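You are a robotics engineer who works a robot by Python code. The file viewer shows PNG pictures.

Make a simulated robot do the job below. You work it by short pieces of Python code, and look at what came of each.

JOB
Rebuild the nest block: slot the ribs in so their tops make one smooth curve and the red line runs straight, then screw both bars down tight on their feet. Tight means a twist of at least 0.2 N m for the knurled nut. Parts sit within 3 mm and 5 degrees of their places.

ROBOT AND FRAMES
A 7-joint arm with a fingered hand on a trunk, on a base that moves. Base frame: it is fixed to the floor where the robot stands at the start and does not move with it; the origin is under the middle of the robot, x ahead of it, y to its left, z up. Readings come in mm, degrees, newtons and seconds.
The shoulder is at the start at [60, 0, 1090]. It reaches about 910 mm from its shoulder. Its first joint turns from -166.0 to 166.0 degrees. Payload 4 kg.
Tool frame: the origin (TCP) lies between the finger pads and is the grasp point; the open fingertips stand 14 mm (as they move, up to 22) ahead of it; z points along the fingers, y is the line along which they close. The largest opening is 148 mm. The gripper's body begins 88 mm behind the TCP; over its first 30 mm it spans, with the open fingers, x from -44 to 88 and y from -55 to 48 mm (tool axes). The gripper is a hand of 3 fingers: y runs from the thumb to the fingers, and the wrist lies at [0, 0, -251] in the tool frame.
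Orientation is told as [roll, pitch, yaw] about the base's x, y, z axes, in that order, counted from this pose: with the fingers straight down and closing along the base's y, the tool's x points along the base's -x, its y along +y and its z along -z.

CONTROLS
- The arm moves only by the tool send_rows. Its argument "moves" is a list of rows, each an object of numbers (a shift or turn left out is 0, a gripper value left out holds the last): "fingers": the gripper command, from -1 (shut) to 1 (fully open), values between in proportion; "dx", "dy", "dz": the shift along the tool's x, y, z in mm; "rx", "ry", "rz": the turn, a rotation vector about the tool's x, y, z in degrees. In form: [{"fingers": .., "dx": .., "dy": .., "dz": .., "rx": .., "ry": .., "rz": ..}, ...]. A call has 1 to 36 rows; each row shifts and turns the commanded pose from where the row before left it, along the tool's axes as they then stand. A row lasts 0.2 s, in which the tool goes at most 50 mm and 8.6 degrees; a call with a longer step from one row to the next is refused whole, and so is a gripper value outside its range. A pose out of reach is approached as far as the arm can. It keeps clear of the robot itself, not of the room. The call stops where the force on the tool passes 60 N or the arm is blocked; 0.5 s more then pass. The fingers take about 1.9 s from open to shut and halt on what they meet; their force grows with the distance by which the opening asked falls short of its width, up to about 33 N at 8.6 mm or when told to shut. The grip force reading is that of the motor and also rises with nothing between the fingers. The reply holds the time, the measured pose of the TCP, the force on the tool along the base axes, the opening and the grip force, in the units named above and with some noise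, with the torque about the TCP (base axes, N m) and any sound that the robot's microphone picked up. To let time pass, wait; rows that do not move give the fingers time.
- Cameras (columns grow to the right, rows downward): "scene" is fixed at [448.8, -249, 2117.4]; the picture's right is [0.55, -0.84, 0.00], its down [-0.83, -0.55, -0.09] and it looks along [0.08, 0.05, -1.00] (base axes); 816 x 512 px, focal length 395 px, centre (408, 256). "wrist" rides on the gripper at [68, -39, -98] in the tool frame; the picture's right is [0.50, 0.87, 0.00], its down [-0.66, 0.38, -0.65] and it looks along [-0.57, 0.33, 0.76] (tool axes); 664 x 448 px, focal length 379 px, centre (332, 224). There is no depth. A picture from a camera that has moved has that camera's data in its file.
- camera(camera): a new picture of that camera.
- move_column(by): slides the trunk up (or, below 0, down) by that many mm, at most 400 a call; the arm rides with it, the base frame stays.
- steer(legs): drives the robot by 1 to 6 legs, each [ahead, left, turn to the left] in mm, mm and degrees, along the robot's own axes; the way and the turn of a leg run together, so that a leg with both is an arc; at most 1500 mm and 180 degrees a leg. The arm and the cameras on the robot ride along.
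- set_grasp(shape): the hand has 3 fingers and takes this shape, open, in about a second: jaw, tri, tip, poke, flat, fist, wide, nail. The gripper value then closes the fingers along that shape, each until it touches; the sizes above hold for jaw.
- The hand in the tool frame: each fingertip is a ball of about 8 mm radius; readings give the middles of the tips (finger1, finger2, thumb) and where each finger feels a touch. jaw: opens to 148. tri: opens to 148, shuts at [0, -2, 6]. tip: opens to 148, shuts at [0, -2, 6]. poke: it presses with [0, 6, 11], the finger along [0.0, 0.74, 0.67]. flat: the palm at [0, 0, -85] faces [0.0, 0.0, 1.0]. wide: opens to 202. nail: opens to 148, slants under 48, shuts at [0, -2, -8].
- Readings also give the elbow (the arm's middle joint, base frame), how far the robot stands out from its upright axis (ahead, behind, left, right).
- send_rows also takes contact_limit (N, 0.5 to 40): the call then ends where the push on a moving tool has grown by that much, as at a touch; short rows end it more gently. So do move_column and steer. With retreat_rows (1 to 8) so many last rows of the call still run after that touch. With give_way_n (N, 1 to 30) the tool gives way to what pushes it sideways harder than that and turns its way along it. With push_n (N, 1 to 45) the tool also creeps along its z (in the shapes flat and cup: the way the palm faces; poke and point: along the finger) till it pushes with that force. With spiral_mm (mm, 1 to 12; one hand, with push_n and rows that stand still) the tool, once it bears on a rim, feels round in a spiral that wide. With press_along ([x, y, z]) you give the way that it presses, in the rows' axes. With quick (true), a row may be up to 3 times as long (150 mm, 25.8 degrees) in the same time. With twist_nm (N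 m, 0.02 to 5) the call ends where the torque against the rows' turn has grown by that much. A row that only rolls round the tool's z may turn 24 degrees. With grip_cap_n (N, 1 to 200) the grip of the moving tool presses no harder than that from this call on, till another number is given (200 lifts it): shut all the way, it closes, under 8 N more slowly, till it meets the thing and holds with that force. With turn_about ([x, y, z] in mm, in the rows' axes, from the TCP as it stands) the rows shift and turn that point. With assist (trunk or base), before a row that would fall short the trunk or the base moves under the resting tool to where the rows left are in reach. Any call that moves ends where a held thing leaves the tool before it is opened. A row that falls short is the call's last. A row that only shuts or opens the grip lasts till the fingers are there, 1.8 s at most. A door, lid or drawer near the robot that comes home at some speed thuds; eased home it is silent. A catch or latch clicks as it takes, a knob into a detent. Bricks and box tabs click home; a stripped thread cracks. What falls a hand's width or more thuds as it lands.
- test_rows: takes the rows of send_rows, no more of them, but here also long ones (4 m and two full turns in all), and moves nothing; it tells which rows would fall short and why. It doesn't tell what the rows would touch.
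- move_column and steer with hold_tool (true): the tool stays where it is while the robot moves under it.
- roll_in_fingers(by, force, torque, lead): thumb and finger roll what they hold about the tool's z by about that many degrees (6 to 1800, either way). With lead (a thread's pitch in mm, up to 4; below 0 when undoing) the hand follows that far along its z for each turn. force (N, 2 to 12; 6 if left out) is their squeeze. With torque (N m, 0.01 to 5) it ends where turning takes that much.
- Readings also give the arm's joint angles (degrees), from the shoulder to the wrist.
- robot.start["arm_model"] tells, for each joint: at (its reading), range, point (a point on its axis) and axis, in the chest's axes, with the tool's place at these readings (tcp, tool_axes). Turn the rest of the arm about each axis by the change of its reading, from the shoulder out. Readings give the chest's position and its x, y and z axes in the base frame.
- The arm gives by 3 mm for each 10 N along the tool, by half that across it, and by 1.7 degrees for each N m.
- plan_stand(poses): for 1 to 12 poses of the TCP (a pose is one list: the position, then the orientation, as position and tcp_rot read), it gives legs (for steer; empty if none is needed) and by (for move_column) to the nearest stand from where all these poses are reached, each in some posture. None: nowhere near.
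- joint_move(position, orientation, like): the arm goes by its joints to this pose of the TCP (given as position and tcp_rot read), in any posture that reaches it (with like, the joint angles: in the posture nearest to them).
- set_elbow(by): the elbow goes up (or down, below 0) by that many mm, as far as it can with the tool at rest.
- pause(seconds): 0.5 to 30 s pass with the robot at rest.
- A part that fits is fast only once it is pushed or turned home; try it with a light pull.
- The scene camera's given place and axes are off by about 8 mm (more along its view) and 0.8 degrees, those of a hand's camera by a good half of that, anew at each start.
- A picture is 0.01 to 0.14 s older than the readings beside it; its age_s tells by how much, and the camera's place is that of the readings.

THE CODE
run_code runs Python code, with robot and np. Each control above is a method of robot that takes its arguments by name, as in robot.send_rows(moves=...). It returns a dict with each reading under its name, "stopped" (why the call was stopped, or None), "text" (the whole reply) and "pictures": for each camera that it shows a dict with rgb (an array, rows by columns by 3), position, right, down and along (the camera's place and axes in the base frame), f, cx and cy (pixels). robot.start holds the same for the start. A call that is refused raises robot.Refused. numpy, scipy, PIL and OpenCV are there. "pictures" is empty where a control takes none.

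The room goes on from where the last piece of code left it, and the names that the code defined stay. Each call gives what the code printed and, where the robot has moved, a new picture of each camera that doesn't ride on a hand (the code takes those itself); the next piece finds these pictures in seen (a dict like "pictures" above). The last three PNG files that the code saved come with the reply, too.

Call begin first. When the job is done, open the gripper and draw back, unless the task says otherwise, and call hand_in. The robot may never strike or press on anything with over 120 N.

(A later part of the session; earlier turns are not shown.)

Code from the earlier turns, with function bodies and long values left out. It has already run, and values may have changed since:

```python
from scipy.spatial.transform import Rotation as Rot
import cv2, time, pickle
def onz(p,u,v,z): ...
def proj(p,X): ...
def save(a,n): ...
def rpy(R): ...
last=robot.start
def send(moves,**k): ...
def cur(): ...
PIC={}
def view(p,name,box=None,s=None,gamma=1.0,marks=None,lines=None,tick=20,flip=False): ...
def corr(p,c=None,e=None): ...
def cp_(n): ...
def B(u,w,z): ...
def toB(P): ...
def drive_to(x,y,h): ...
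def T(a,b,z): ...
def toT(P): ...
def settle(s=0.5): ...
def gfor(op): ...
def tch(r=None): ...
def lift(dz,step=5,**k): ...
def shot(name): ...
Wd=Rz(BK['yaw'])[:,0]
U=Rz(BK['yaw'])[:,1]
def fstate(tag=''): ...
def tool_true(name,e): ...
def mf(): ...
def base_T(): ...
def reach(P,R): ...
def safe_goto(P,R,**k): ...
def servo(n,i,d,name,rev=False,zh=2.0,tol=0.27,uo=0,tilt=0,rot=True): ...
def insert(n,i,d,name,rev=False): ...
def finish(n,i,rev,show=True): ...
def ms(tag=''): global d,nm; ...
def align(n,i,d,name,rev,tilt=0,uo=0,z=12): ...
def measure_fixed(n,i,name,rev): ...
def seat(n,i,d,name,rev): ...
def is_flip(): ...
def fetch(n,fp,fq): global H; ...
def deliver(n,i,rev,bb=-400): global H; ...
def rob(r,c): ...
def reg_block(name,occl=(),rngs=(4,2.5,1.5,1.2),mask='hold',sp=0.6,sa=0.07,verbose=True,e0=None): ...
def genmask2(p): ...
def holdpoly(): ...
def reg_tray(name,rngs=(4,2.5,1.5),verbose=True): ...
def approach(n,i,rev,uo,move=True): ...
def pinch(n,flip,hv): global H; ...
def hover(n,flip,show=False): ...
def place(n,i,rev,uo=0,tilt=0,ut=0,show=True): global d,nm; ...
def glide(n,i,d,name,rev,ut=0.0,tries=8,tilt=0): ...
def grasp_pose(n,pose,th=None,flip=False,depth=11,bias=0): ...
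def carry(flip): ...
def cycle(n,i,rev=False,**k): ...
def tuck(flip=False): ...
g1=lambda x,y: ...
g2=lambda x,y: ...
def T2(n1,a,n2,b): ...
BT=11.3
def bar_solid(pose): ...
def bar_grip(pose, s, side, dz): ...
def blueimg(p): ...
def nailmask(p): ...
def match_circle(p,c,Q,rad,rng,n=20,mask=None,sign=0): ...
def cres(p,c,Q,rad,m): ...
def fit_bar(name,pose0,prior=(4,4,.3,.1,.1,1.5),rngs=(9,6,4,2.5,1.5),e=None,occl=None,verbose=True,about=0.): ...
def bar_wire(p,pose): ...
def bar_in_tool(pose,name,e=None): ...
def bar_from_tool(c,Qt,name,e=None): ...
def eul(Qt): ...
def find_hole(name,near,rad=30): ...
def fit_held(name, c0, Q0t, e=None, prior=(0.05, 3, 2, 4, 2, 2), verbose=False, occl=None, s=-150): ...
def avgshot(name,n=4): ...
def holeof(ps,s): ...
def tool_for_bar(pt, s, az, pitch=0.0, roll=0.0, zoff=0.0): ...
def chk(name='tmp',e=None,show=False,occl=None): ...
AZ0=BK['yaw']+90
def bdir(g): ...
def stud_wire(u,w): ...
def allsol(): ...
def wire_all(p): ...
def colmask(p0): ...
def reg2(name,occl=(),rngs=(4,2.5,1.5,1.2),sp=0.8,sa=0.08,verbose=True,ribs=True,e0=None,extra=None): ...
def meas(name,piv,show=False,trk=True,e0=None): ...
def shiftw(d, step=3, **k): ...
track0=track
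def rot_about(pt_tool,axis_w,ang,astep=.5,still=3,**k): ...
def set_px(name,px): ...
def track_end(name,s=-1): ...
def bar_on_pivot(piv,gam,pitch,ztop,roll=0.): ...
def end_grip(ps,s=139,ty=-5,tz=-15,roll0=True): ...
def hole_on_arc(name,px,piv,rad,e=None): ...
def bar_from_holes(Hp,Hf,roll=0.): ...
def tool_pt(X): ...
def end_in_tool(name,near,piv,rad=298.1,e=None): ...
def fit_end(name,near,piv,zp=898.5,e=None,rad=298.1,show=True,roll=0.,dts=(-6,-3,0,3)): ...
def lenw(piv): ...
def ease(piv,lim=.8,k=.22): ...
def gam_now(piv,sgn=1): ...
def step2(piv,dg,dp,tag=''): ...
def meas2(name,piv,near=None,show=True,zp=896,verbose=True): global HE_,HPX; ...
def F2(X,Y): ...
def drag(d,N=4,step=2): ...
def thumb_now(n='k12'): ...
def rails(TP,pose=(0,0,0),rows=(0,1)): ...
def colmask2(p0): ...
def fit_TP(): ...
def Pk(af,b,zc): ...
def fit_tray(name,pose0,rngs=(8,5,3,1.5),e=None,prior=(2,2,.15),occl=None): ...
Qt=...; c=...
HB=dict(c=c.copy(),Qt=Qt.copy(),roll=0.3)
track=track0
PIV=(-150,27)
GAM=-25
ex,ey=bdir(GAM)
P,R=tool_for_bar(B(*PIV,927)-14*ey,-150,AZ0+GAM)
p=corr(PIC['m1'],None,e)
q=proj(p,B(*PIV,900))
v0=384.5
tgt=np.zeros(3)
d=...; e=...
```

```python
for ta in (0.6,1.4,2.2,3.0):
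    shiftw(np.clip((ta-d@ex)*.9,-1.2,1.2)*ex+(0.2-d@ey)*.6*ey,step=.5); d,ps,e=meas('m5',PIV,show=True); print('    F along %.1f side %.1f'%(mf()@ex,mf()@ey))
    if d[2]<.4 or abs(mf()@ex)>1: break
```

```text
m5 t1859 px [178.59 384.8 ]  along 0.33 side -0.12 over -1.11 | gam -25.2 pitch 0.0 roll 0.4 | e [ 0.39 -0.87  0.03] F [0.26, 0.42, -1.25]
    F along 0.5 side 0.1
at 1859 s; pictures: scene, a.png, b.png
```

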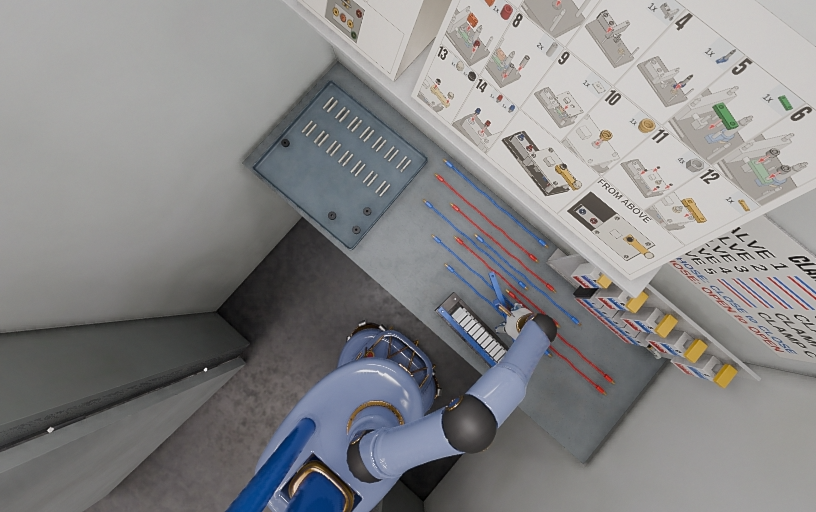

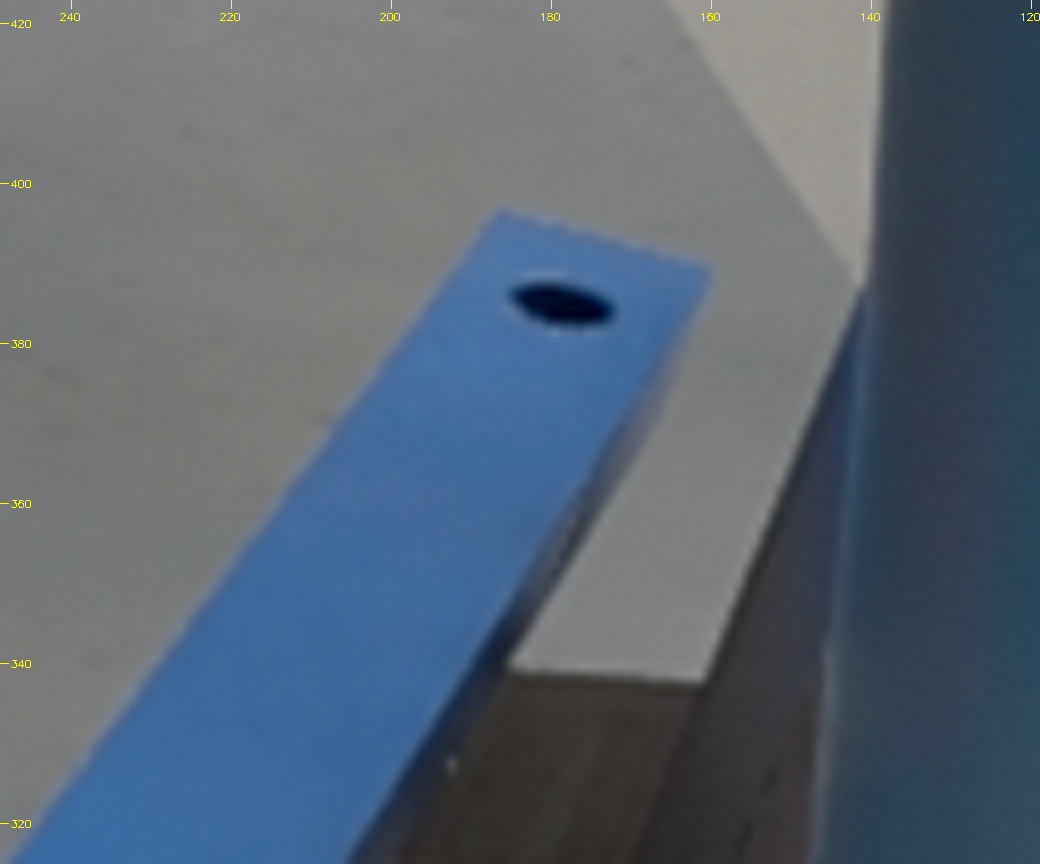

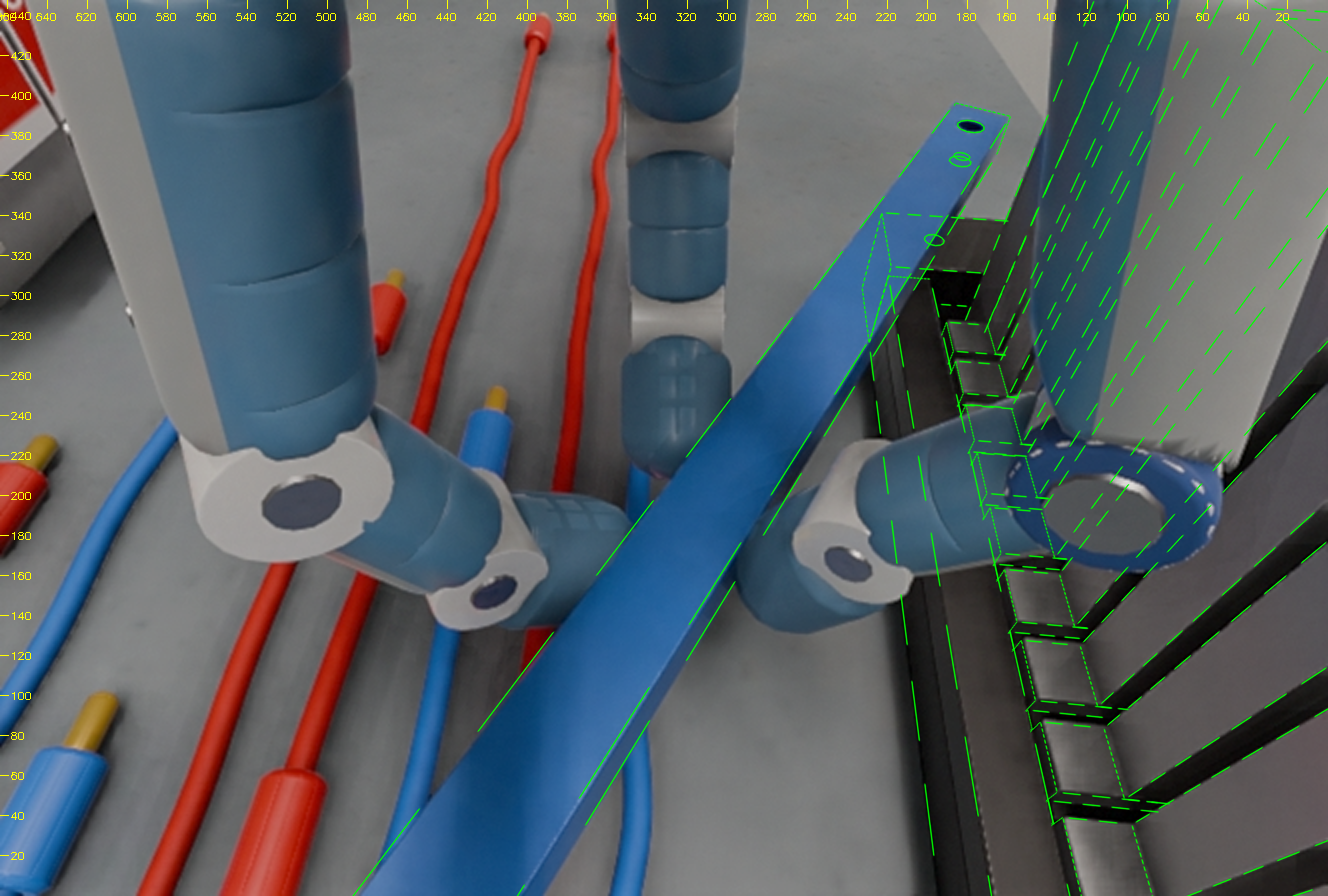

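```python
track=track_end
for i in range(8):
    fa=mf()@ex
    cor=-(d@ex-.9)*.5*ex-(d@ey+.1)*.5*ey
    if abs(fa)>.6: cor=np.clip(fa*.35,-.8,.8)*ex
    shiftw(cor+np.array([0,0,-2.2]),step=1.2); d,ps,e=meas('m6',PIV,show=False); print('    F along %.1f side %.1f'%(mf()@ex,mf()@ey))
    if eul(HB['Qt'])[1]<-.8: print('end held up'); break
    if d[2]<-14: break
p=corr(PIC['m6'],None,e); view(p,'b',None,2,flip=True,gamma=.8,lines=stud_wire(*PIV)+bar_wire(p,ps))
cands=[]
for n,q in PIC.items():
    ok=True
    for X in (B(120,150,857),B(60,110,857),B(160,190,857)):
        dd=(X-np.array(q['position']))@np.array(q['along'])
        if dd<30: ok=False;break
        u_,v_=proj(q,X)
        if not(110<u_<550 and 5<v_<440) or (v_>300 and abs(u_-328)<35): ok=False;break
    if ok: cands.append((np.linalg.norm(X-q['position']),n,q['position'][2]))
print(sorted(cands)[:12])
def topmap(name,u0=-60,u1=220,w0=40,w1=230,z=856.5,s=4):
    p=cp_(name); uu,ww=np.meshgrid(np.arange(u1,u0,-1/s),np.arange(w1,w0,-1/s))
    X=B(0,0,z)+uu[...,None]*U+ww[...,None]*Wd; q=proj(p,X).astype(np.float32)-.5
    im=cv2.remap(p['rgb'],q[...,0],q[...,1],cv2.INTER_CUBIC).copy()
    f=lambda u,w:(int((u1-u)*s),int((w1-w)*s))
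    for g in (20,22,24,26,28):
        cv2.line(im,f(-150,27),f(-150+312*np.cos(np.radians(g)),27+312*np.sin(np.radians(g))),(0,255,0),1); cv2.circle(im,f(-150+289*np.cos(np.radians(g)),27+289*np.sin(np.radians(g))),4,(255,255,0),1)
    for u in range(u0+20,u1,20): cv2.putText(im,str(u),(f(u,0)[0]-10,12),0,.4,(255,255,0),1)
    for w in range(w0+20,w1,20): cv2.putText(im,str(w),(2,f(0,w)[1]+4),0,.4,(255,255,0),1)
    return im
if cands: save(topmap(sorted(cands)[0][1]),'a.png')
```

```text
m6 t1860 px [0.77 0.61]  along 3.83 side -0.27 over -2.12 | gam -25.3 pitch -0.0 roll 0.4 | e [1.86 0.82 1.4 ] F [0.13, 0.17, -1.64]
    F along 0.2 side 0.0
m6 t1861 px [0.76 0.57]  along 0.46 side -0.51 over -4.25 | gam -25.2 pitch 0.0 roll 0.4 | e [-0.01 -0.04  1.06] F [-0.2, 0.09, -1.33]
    F along -0.1 side 0.2
m6 t1862 px [0.08 0.48]  along 0.42 side -0.58 over -5.27 | gam -25.2 pitch -0.8 roll 0.5 | e [-0.83 -0.2   0.02] F [0.54, 0.71, -1.68]
    F along 0.9 side 0.0
m6 t1864 px [0.75 0.29]  along 0.93 side 0.17 over -9.41 | gam -25.0 pitch 0.0 roll 0.5 | e [-0.24 -0.12  0.42] F [0.16, 0.03, -1.61]
    F along 0.1 side -0.1
m6 t1865 px [0.76 0.26]  along 0.98 side -0.18 over -11.10 | gam -24.9 pitch -0.1 roll 0.4 | e [ 0.03 -1.02 -0.36] F [-0.02, 0.02, -1.54]
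    F along 0.0 side 0.0
m6 t1866 px [0.78 0.23]  along 1.25 side -0.58 over -12.98 | gam -24.9 pitch 0.0 roll 0.5 | e [-0.34 -0.32  0.55] F [-0.35, -0.32, -1.53]
    F along -0.5 side 0.1
m6 t1867 px [0.36 0.14]  along 0.07 side -0.34 over -14.54 | gam -24.8 pitch -0.4 roll 0.5 | e [-0.35 -1.05 -0.42] F [0.8, 1.24, -1.37]
    F along 1.5 side 0.1
[(np.float64(311.4234601983127), 'tmp', np.float64(1115.6)), (np.float64(352.8610857197186), 's2', np.float64(1045.2)), (np.float64(364.1990061031119), 'b6', np.float64(1060.3)), (np.float64(390.75566729557954), 'b7', np.float64(1007.2)), (np.float64(424.710485242344), 'b3', np.float64(1161.9)), (np.float64(437.6018067509517), 'r3', np.float64(1109.6)), (np.float64(457.9408221693379), 'r1', np.float64(1077.0)), (np.float64(462.5614278181213), 'r2', np.float64(1089.8)), (np.float64(468.2493668815515), 'b2', np.float64(1168.6)), (np.float64(475.1013847037631), 'r0', np.float64(1113.9)), (np.float64(482.10911186296613), 'g6', np.float64(1218.5)), (np.float64(490.460134443909), 'b1', np.float64(1177.3))]
at 1867 s; pictures: scene, b.png, a.png
```

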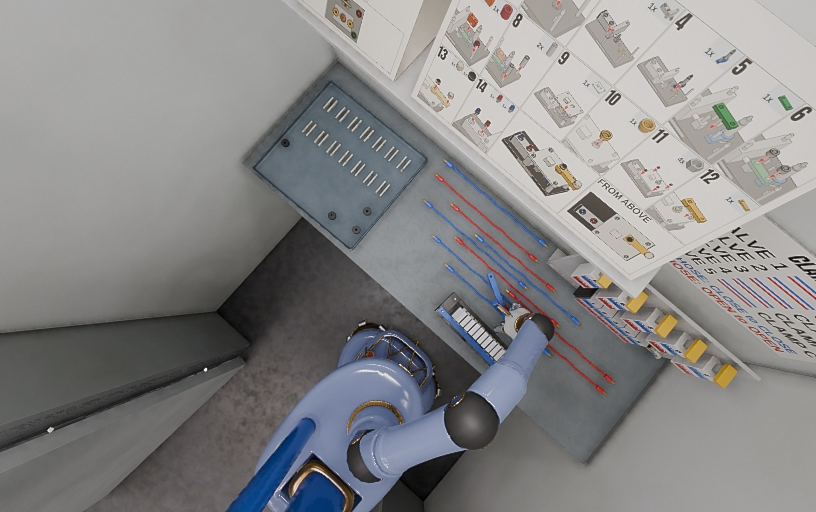

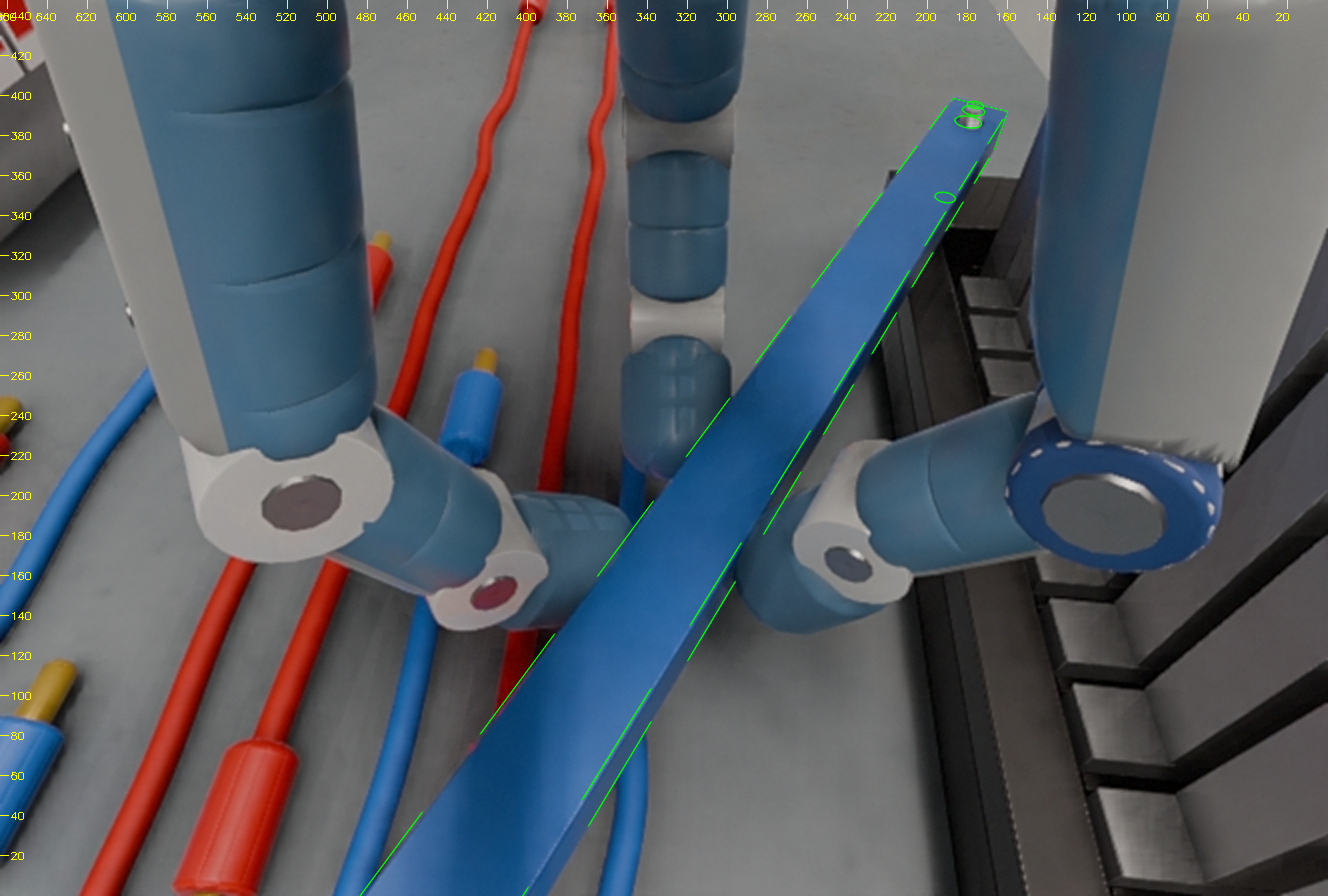

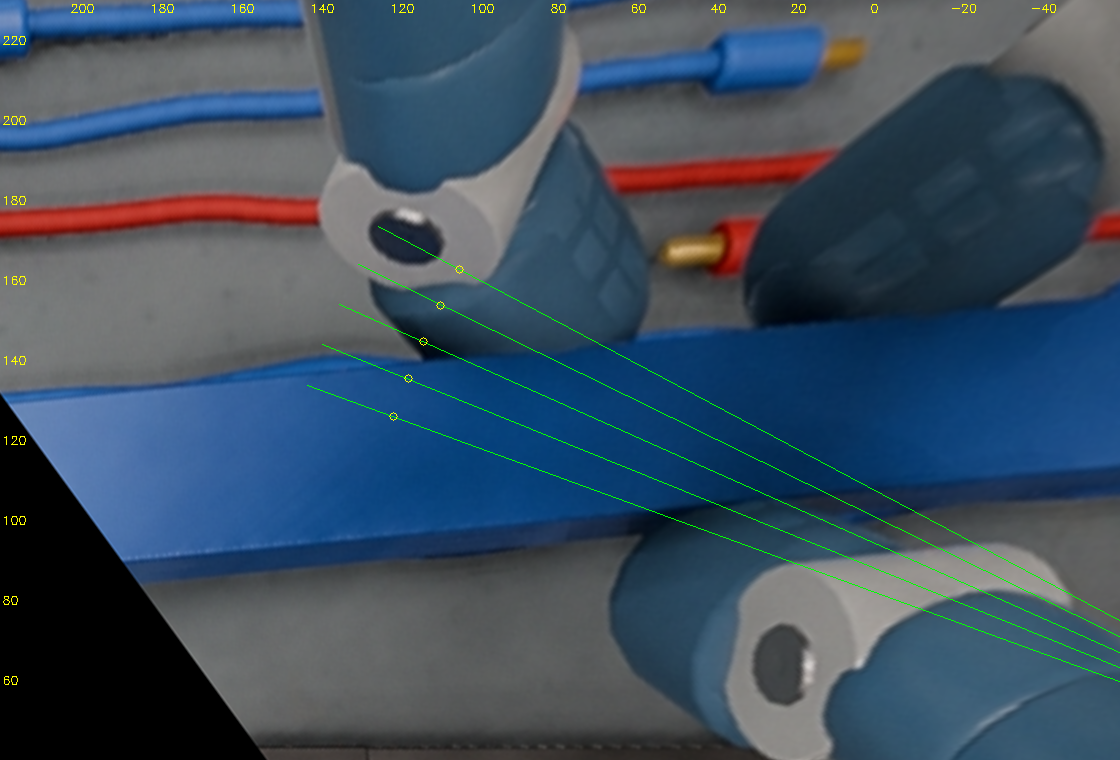

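```python
shiftw(.8*ex); print(mf()@ex)
save(topmap('b6'),'a.png'); save(topmap('b3'),'b.png')
```

```text
0.19713781319750545
at 1868 s; pictures: scene, a.png, b.png
```

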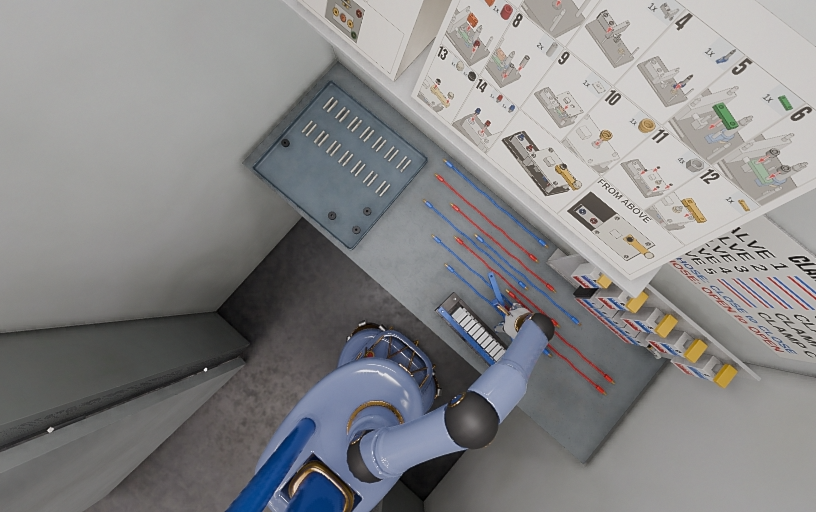

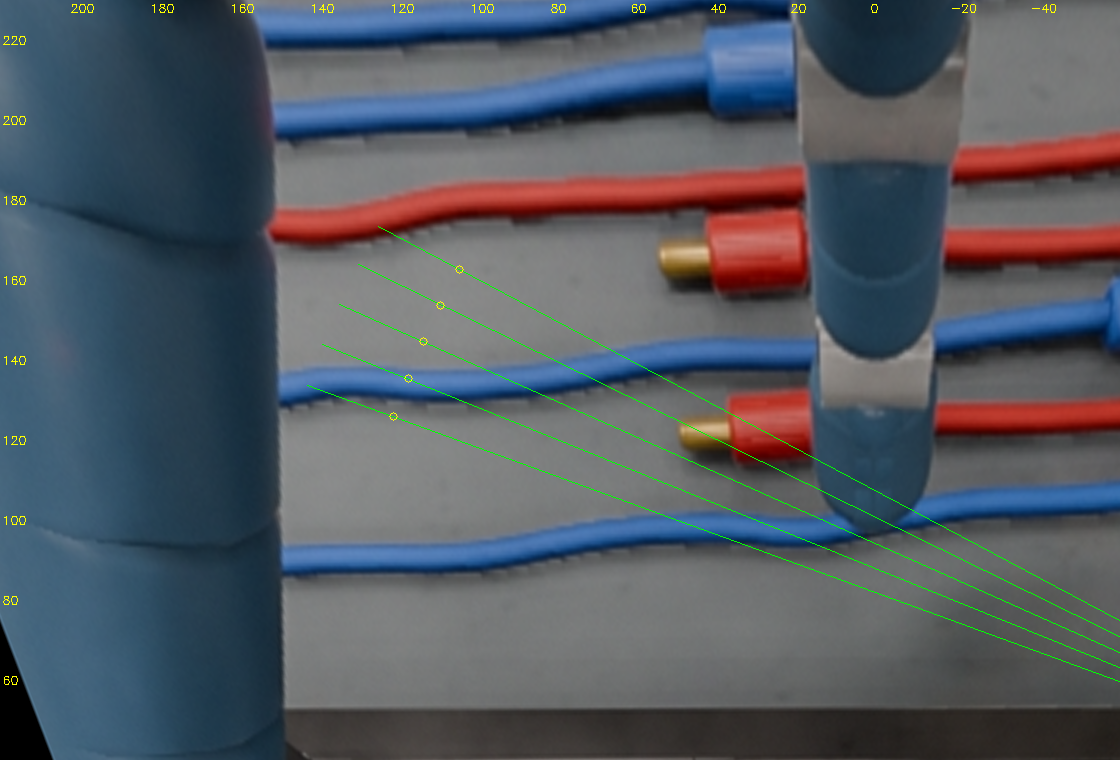

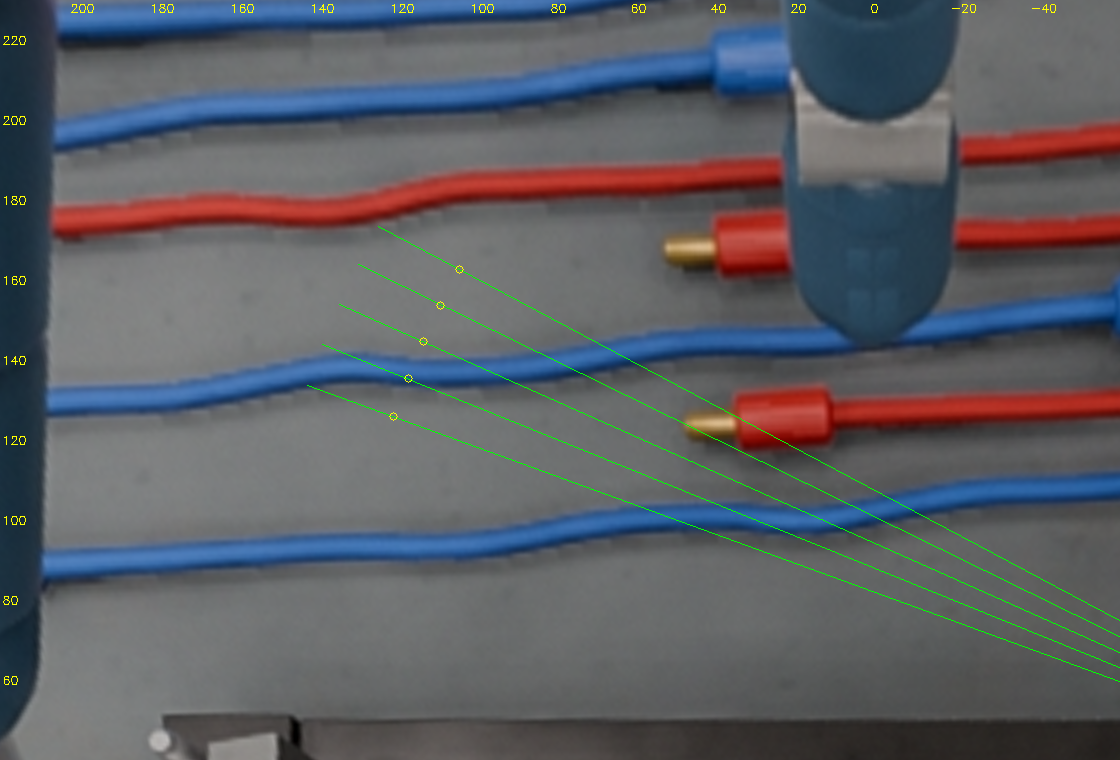

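```python
def ptl(s=-150,z=-BT/2): return HB['c']+HB['Qt']@np.array([s,0,z])
def ease1(lim=.6):
    for j in range(4):
        fa=mf()@ex
        if abs(fa)<lim: break
        shiftw(np.clip(fa*.3,-.8,.8)*ex,step=.5)
rot_about(ptl(),[0,0,1],1.8,astep=.4,still=4); ex,ey=bdir(-23); ease1(); d,ps,e=meas('m7',PIV)
for i in range(6):
    fa=mf()@ex
    cor=-(d@ex-.9)*.4*ex-(d@ey+.1)*.5*ey
    if abs(fa)>.6: cor=np.clip(fa*.35,-.8,.8)*ex
    shiftw(cor+np.array([0,0,-2.2]),step=1.2); d,ps,e=meas('m7',PIV,show=True); print('    F along %.1f side %.1f'%(mf()@ex,mf()@ey))
    if eul(HB['Qt'])[1]<-.8: print('end held up'); break
    if d[2]<-22.3: break
ease1()
```

```text
m7 t1870 px [0.79 0.34]  along 1.49 side -0.45 over -15.97 | gam -23.5 pitch 0.4 roll 0.3 | e [-0.1  -0.35  0.35] F [-0.08, -0.23, -1.81]
m7 t1871 px [0.82 0.32]  along 0.66 side -0.40 over -18.90 | gam -23.4 pitch 0.4 roll 0.4 | e [-0.13 -0.23  0.47] F [0.04, 0.05, -1.3]
    F along 0.1 side -0.0
m7 t1872 px [0.89 0.15]  along 1.51 side -0.72 over -21.20 | gam -23.3 pitch 0.6 roll 0.4 | e [ 0.33 -0.66  0.51] F [-0.01, -0.29, -1.88]
    F along -0.2 side -0.2
m7 t1873 px [ 0.43 -0.08]  along 1.69 side -0.73 over -21.94 | gam -23.0 pitch -0.0 roll 0.4 | e [-0.85 -1.07  0.48] F [0.01, -0.42, -1.99]
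    F along -0.3 side -0.3
m7 t1874 px [-0.28  0.07]  along 1.47 side -0.52 over -22.06 | gam -23.1 pitch -0.7 roll 0.4 | e [ 0.5  -0.81 -0.76] F [-0.65, -0.71, -1.28]
    F along -1.0 side 0.1
m7 t1875 px [-0.29  0.03]  along 1.35 side -0.83 over -25.09 | gam -23.1 pitch -0.7 roll 0.3 | e [-0.53 -0.9   0.68] F [-0.4, -0.41, -1.7]
    F along -0.6 side 0.1
at 1875 s; pictures: scene, a.png, b.png
```

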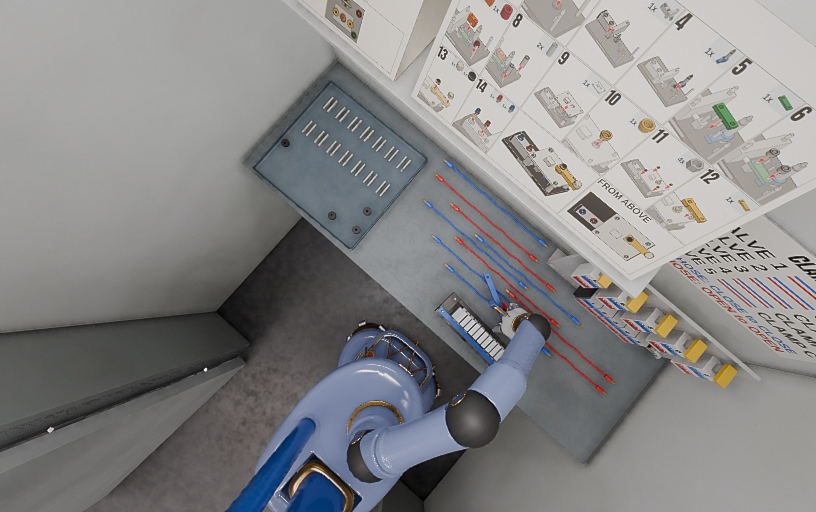

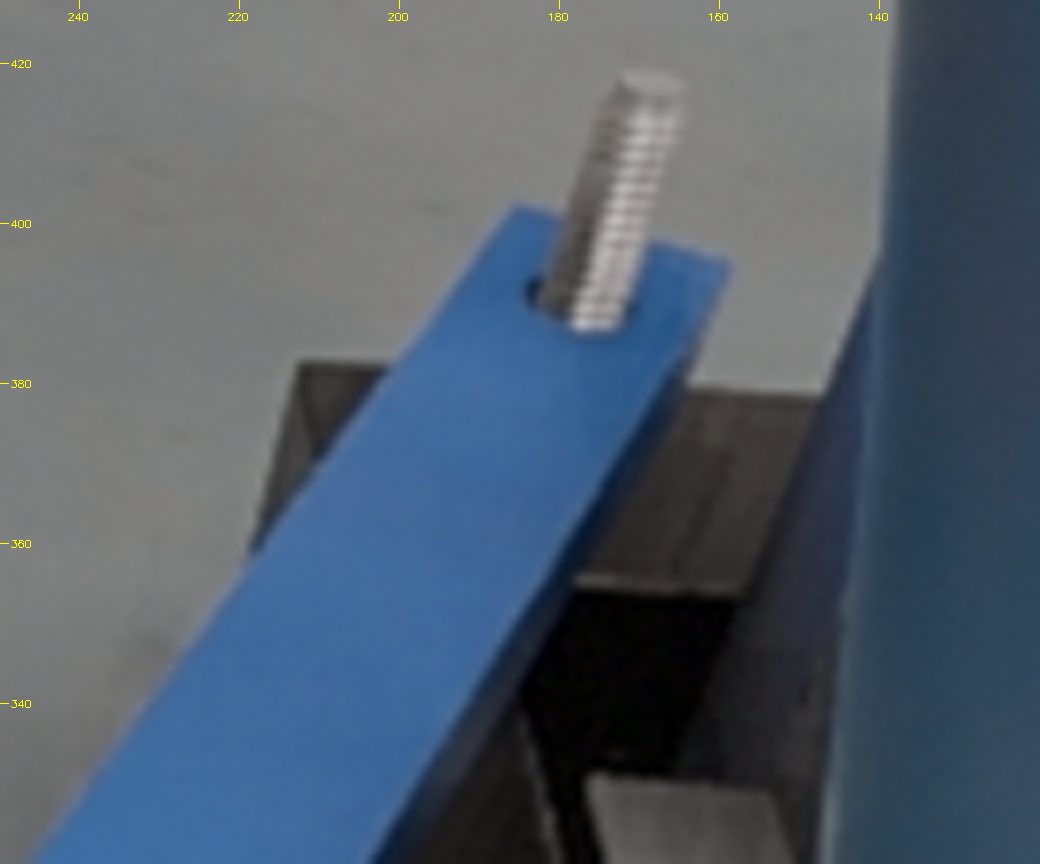

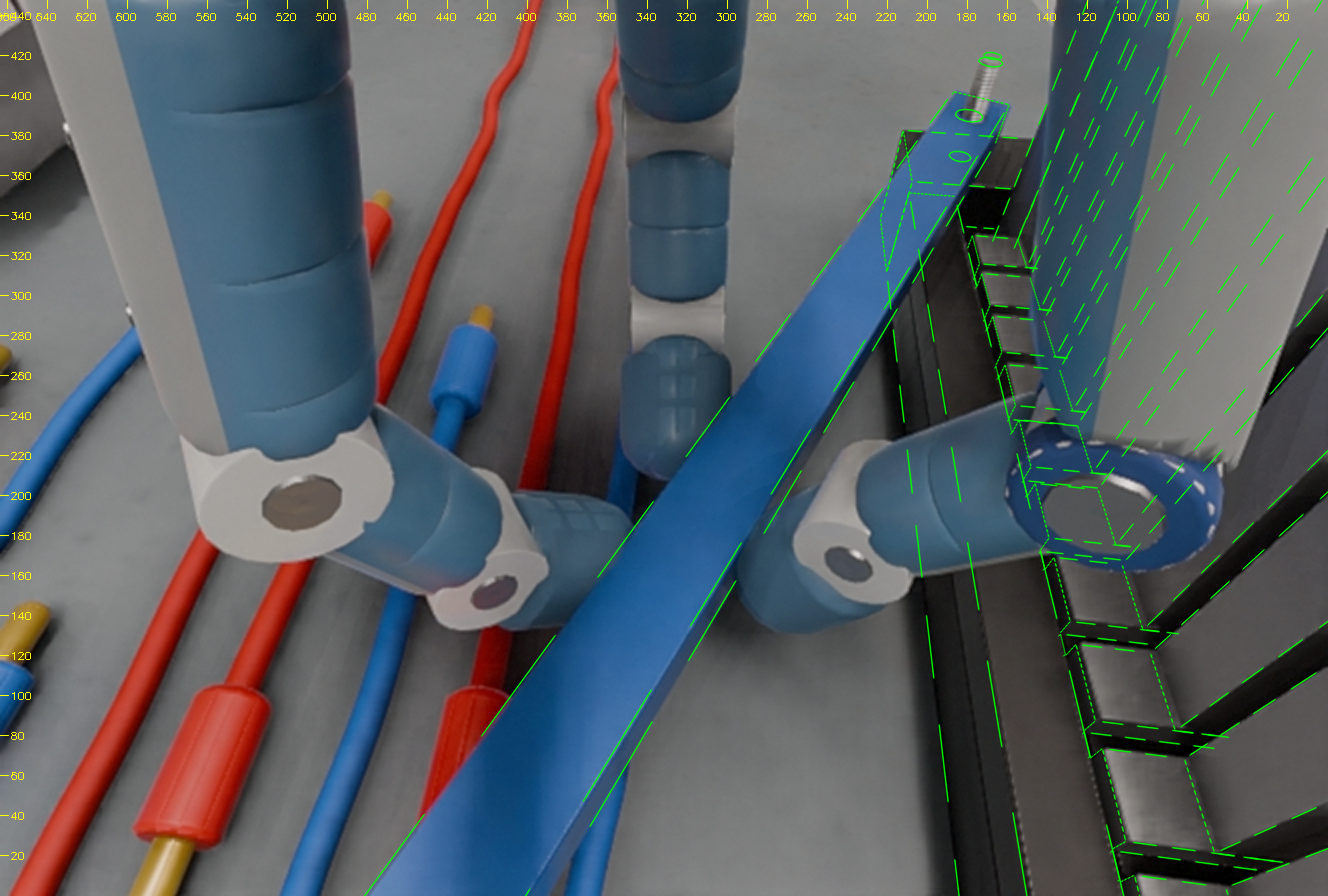

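```python
for i in range(9):
    rot_about(ptl(-138,-BT),ey,.9 if i<4 else .45,astep=.45,still=4); ease1(.9)
    d,ps,e=meas('m8',PIV,show=True); print('   F',mf()@ex,mf()@ey,mf()[2],last['opening'],toB(holeof(ps,150)))
    if mf()[2]>-.7: break
```

```text
m8 t1877 px [-0.56  0.22]  along 0.49 side -0.27 over -24.67 | gam -23.1 pitch -1.9 roll 0.1 | e [-0.49 -0.33  0.03] F [-0.02, 0.14, -1.5]
   F 0.10145739350913242 0.09852105004684561 -1.5 23.4 [126.38 145.46 885.97]
m8 t1878 px [-0.45  0.03]  along 0.32 side -0.99 over -24.44 | gam -23.0 pitch -2.8 roll 0.1 | e [-0.83 -0.57  0.7 ] F [-0.19, 0.08, -1.44]
   F -0.0470582674267077 0.2007125294215497 -1.44 23.4 [126.29 145.21 881.47]
m8 t1879 px [-0.52 -0.52]  along 0.66 side -0.67 over -24.23 | gam -22.4 pitch -3.7 roll 0.2 | e [-0.4  -0.57  0.2 ] F [0.03, -0.01, -1.56]
   F 0.009558470658455878 -0.030143583706511042 -1.56 22.6 [127.83 142.21 877.31]
m8 t1880 px [-0.49 -0.14]  along 2.82 side -0.56 over -23.03 | gam -22.7 pitch -4.7 roll 0.1 | e [1.18 0.77 1.11] F [-0.09, -0.07, -1.23]
   F -0.1095476924364449 0.03161175543765444 -1.23 22.6 [128.96 144.58 872.87]
m8 t1882 px [-0.19 -0.05]  along 0.39 side -0.71 over -23.98 | gam -22.9 pitch -5.0 roll 0.3 | e [ 0.11  0.04 -0.12] F [0.26, -0.01, -0.8]
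   F 0.14484216072677686 -0.21614982876698874 -0.8 22.6 [126.34 144.38 870.63]
m8 t1883 px [-0.2   0.14]  along 0.38 side -0.19 over -23.96 | gam -23.1 pitch -5.0 roll 0.3 | e [ 0.1   0.04 -0.12] F [-0.13, -0.28, -1.01]
   F -0.3029070796774586 -0.059559223309859896 -1.01 22.6 [126.14 144.84 870.61]
m8 t1884 px [ 0.21 -0.06]  along 0.84 side -0.34 over -23.92 | gam -22.9 pitch -5.1 roll 0.0 | e [-0.55 -0.95  0.16] F [0.84, -1.52, 1.88]
   F -0.7351790992805933 -1.573375890237605 1.88 22.6 [126.84 144.28 870.17]
at 1884 s; pictures: scene, a.png, b.png
```

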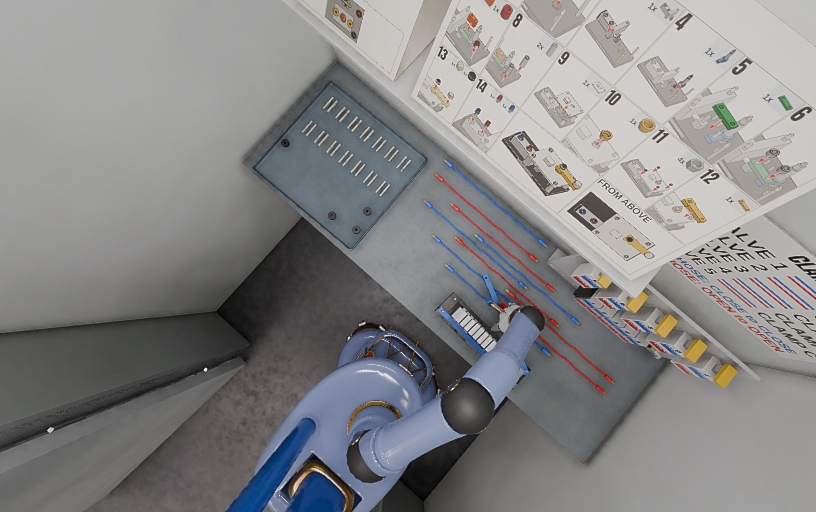

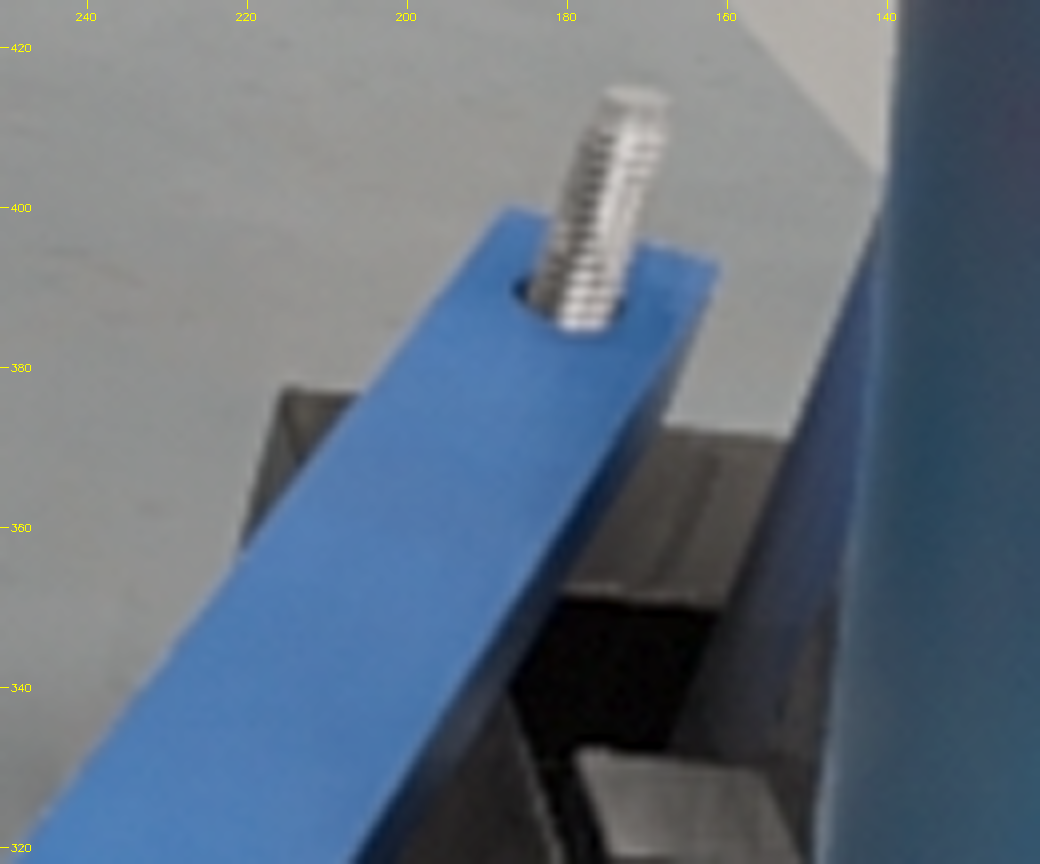

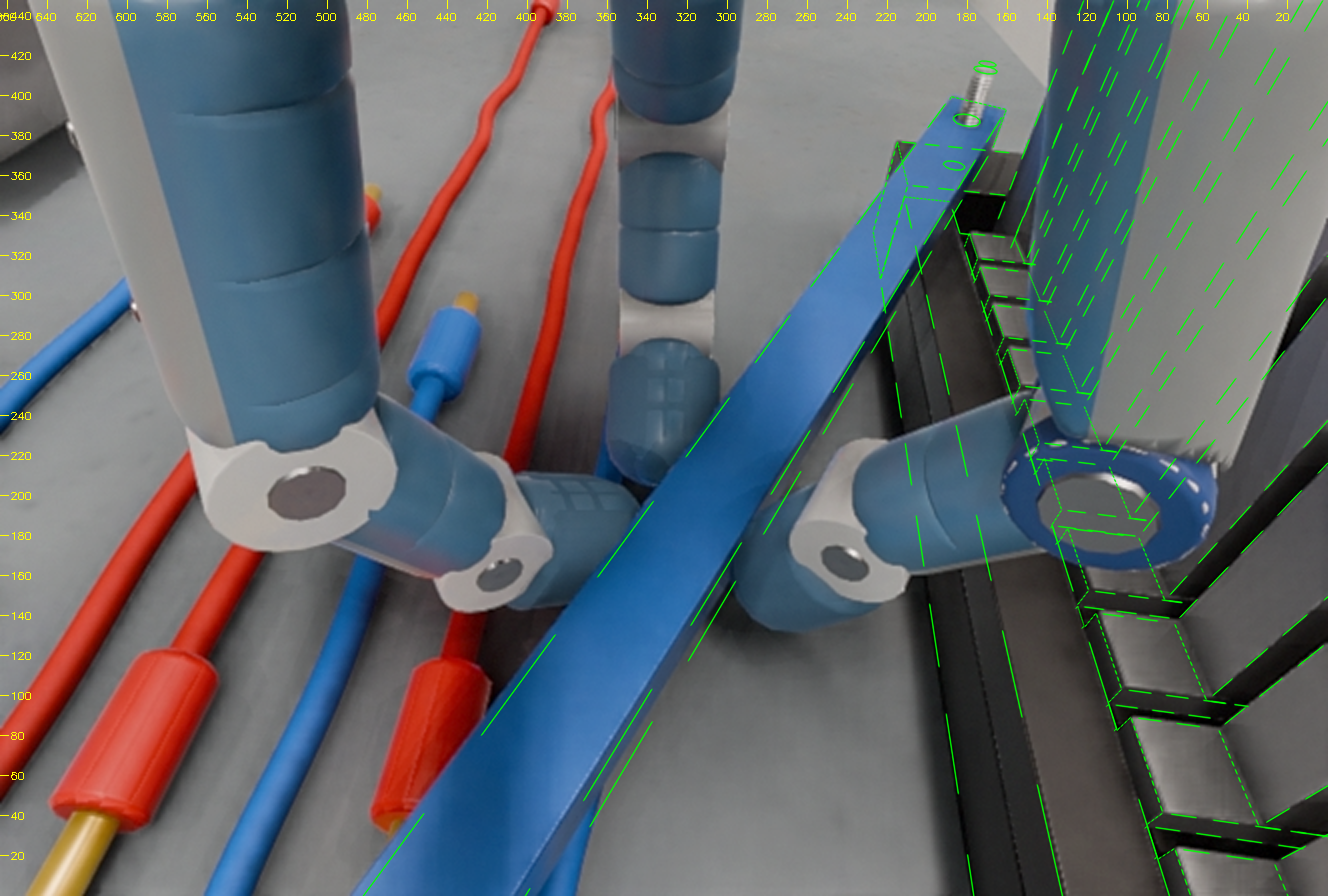

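```python
shiftw([0,0,.8]); print(mf())
send([{'fingers':gfor(31)}]); settle(1); fstate()
for i in range(5):
    if not tch(): break
    settle(1); fstate()
assert not tch()
_,Ra=cur(); shiftw(-25*Ra[:,2],step=3,contact_limit=2.5); print(last['stopped']); assert not last['stopped']
shiftw(20*Wd+[0,0,30],step=8)
BAR2=bar_from_holes(B(*PIV,896.7),B(126.5,144.5,870.3))
def end_grip2(ps,s=139,ty=-5.5,tz=1.5):
    an=Rot.from_rotvec(ps[3:],degrees=True).as_euler('ZYX',degrees=True); an[2]=0
    R=Rot.from_euler('ZYX',an,degrees=True).as_matrix()@np.diag([1,-1,-1.])
    return holeof(ps,s)-R@np.array([0,ty,tz]),R
P,R=end_grip2(BAR2); print(toB(P),rpy(R),reach(P,R))
safe_goto(P+[0,0,60]+10*U,R,quiet=True); settle(.7); shot('n0')
e,m=reg2('n0',rngs=(6,4,2.5,1.5))
ps=fit_bar('n0',BAR2,prior=(1,4,2,4,.3,.5),rngs=(12,8,5,2.9,2,1.5),about=150,e=e); print(toB(holeof(ps,-150)),toB(holeof(ps,150)),Rot.from_rotvec(ps[3:],degrees=True).as_euler('ZYX',degrees=True))
p=corr(PIC['n0'],None,e); view(p,'a',None,2,flip=True,gamma=.8,lines=bar_wire(p,ps))
```

```text
[ 0.55 -1.19  1.61]
 t 1886.8 op 30.8 gf 0.1 [[15.1, 10.9, 3.0], [-14.3, 11.1, 4.3], [0.7, -23.8, 5.8]] [0.2, -0.26, -0.1] []
None
[114.38 145.33 872.76] [   0.     -5.02 -126.05] 551.446394400674
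reg 145 74 med 0.13 [-0.64  0.58  0.09  0.01  0.02 -0.05] sd [0.38 0.24 0.48 0.06 0.07 0.05]
bar 134 [4, 20] med 0.15 d [-0.77 -1.27 -0.24 -0.92 -0.59  0.03] sd [0.18 0.13 0.56 0.46 0.1  0.03]
[-150.06   28.54  893.32] [125.28 145.37 870.13] [53.98  4.43 -0.91]
at 1893 s; pictures: scene, a.png
```

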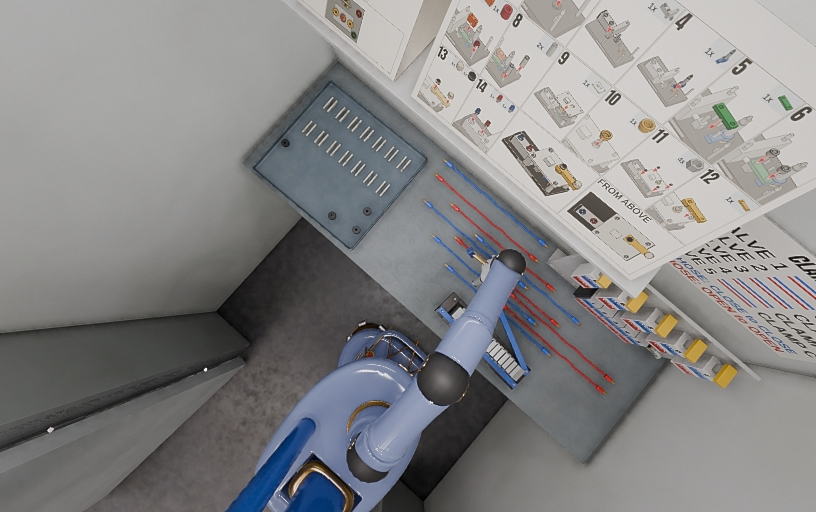

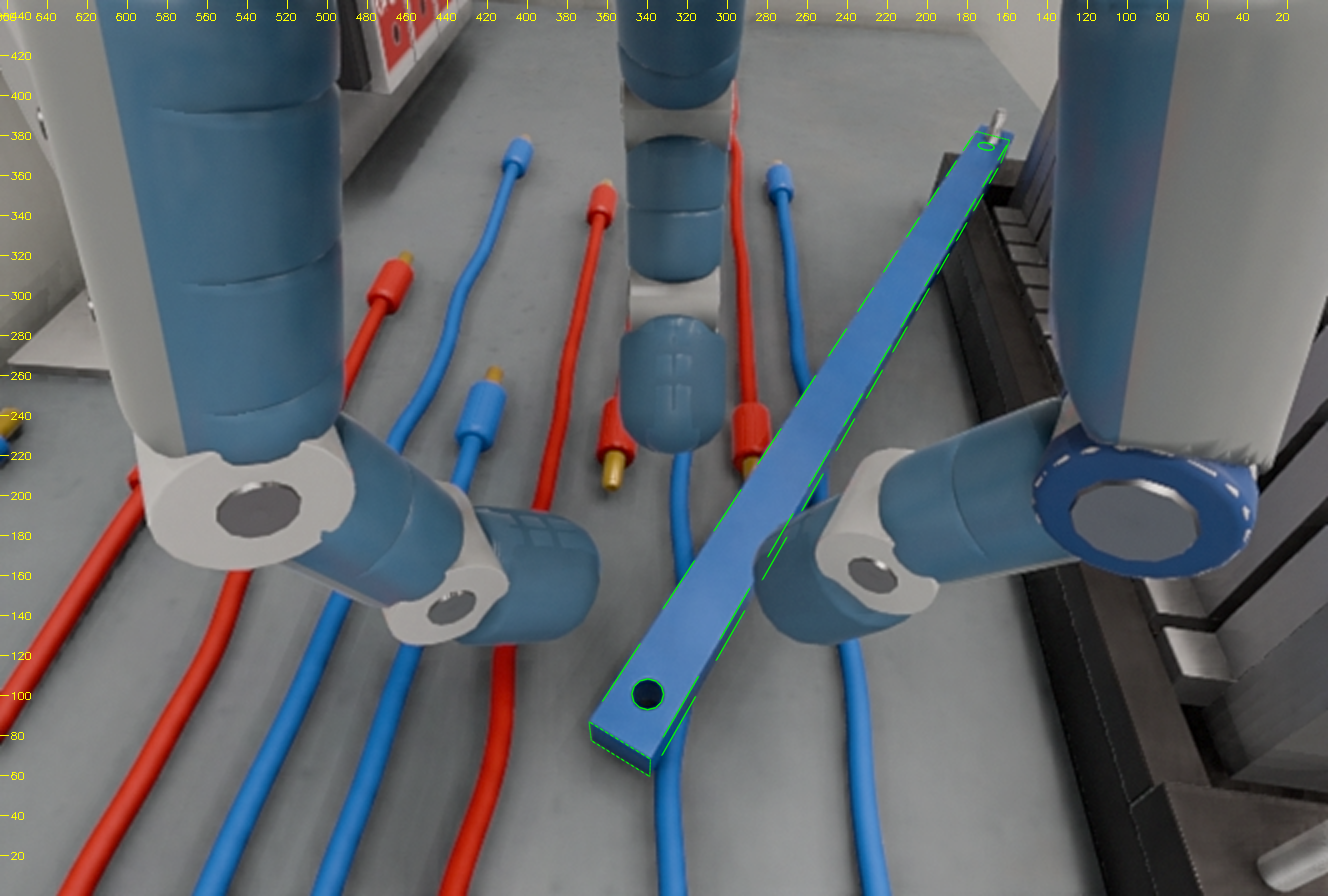

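```python
BAR2=bar_from_holes(B(*PIV,896.7),B(125.7,145.0,870.2))
P,R=end_grip2(BAR2,s=142,tz=1.2); Pt,Rt=tool_true('n0',e)
shiftw(P+[0,0,18]-Pt,step=6); settle(.5); shot('n1'); e,m=reg2('n1',rngs=(6,4,2.5,1.5))
h=find_hole('n1',proj(corr(PIC['n1'],None,e),holeof(BAR2,150)),rad=26); X=onz(corr(PIC['n1'],None,e),*h[0],870.2); print(toB(X))
Pt,Rt=tool_true('n1',e); print(Rt.T@(X-Pt))
dt=Rt.T@(X-Pt)-[8,-5.5,1.2]
shiftw(Rt@dt,step=1.5,contact_limit=2.5); print(last['stopped']); settle(.5); fstate(); shot('n2'); e,m=reg2('n2',rngs=(6,4,2.5,1.5))
p=corr(PIC['n2'],None,e); h=find_hole('n2',proj(p,holeof(BAR2,150)),rad=26); X=onz(p,*h[0],870.2); Pt,Rt=tool_true('n2',e); print(toB(X),Rt.T@(X-Pt))
view(p,'a',None,2,flip=True,gamma=.8,lines=bar_wire(p,BAR2))
```

```text
reg 10 0 med 0.06 [-0.16  0.04  0.16 -0.    0.01 -0.01] sd [0.65 0.79 0.64 0.08 0.08 0.08]
[126.61 144.21 870.2 ]
[ 7.51 -6.28 17.1 ]
None
 t 1899.2 op 31.4 gf 0.0 [[19.4, 12.8, 5.0], [-21.2, 11.6, 5.5], [0.7, -23.8, 5.8]] [-0.13, -0.17, 0.18] []
numpy/_core/fromnumeric.py:3860: RuntimeWarning: Mean of empty slice.
  return _methods._mean(a, axis=axis, dtype=dtype,
numpy/_core/_methods.py:144: RuntimeWarning: invalid value encountered in scalar divide
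  ret = ret.dtype.type(ret / rcount)
reg 0 0 med nan [0. 0. 0. 0. 0. 0.] sd [0.8  0.8  0.8  0.08 0.08 0.08]
[125.99 145.49 870.2 ] [ 7.25 -5.91  1.96]
at 1899 s; pictures: scene, a.png
```

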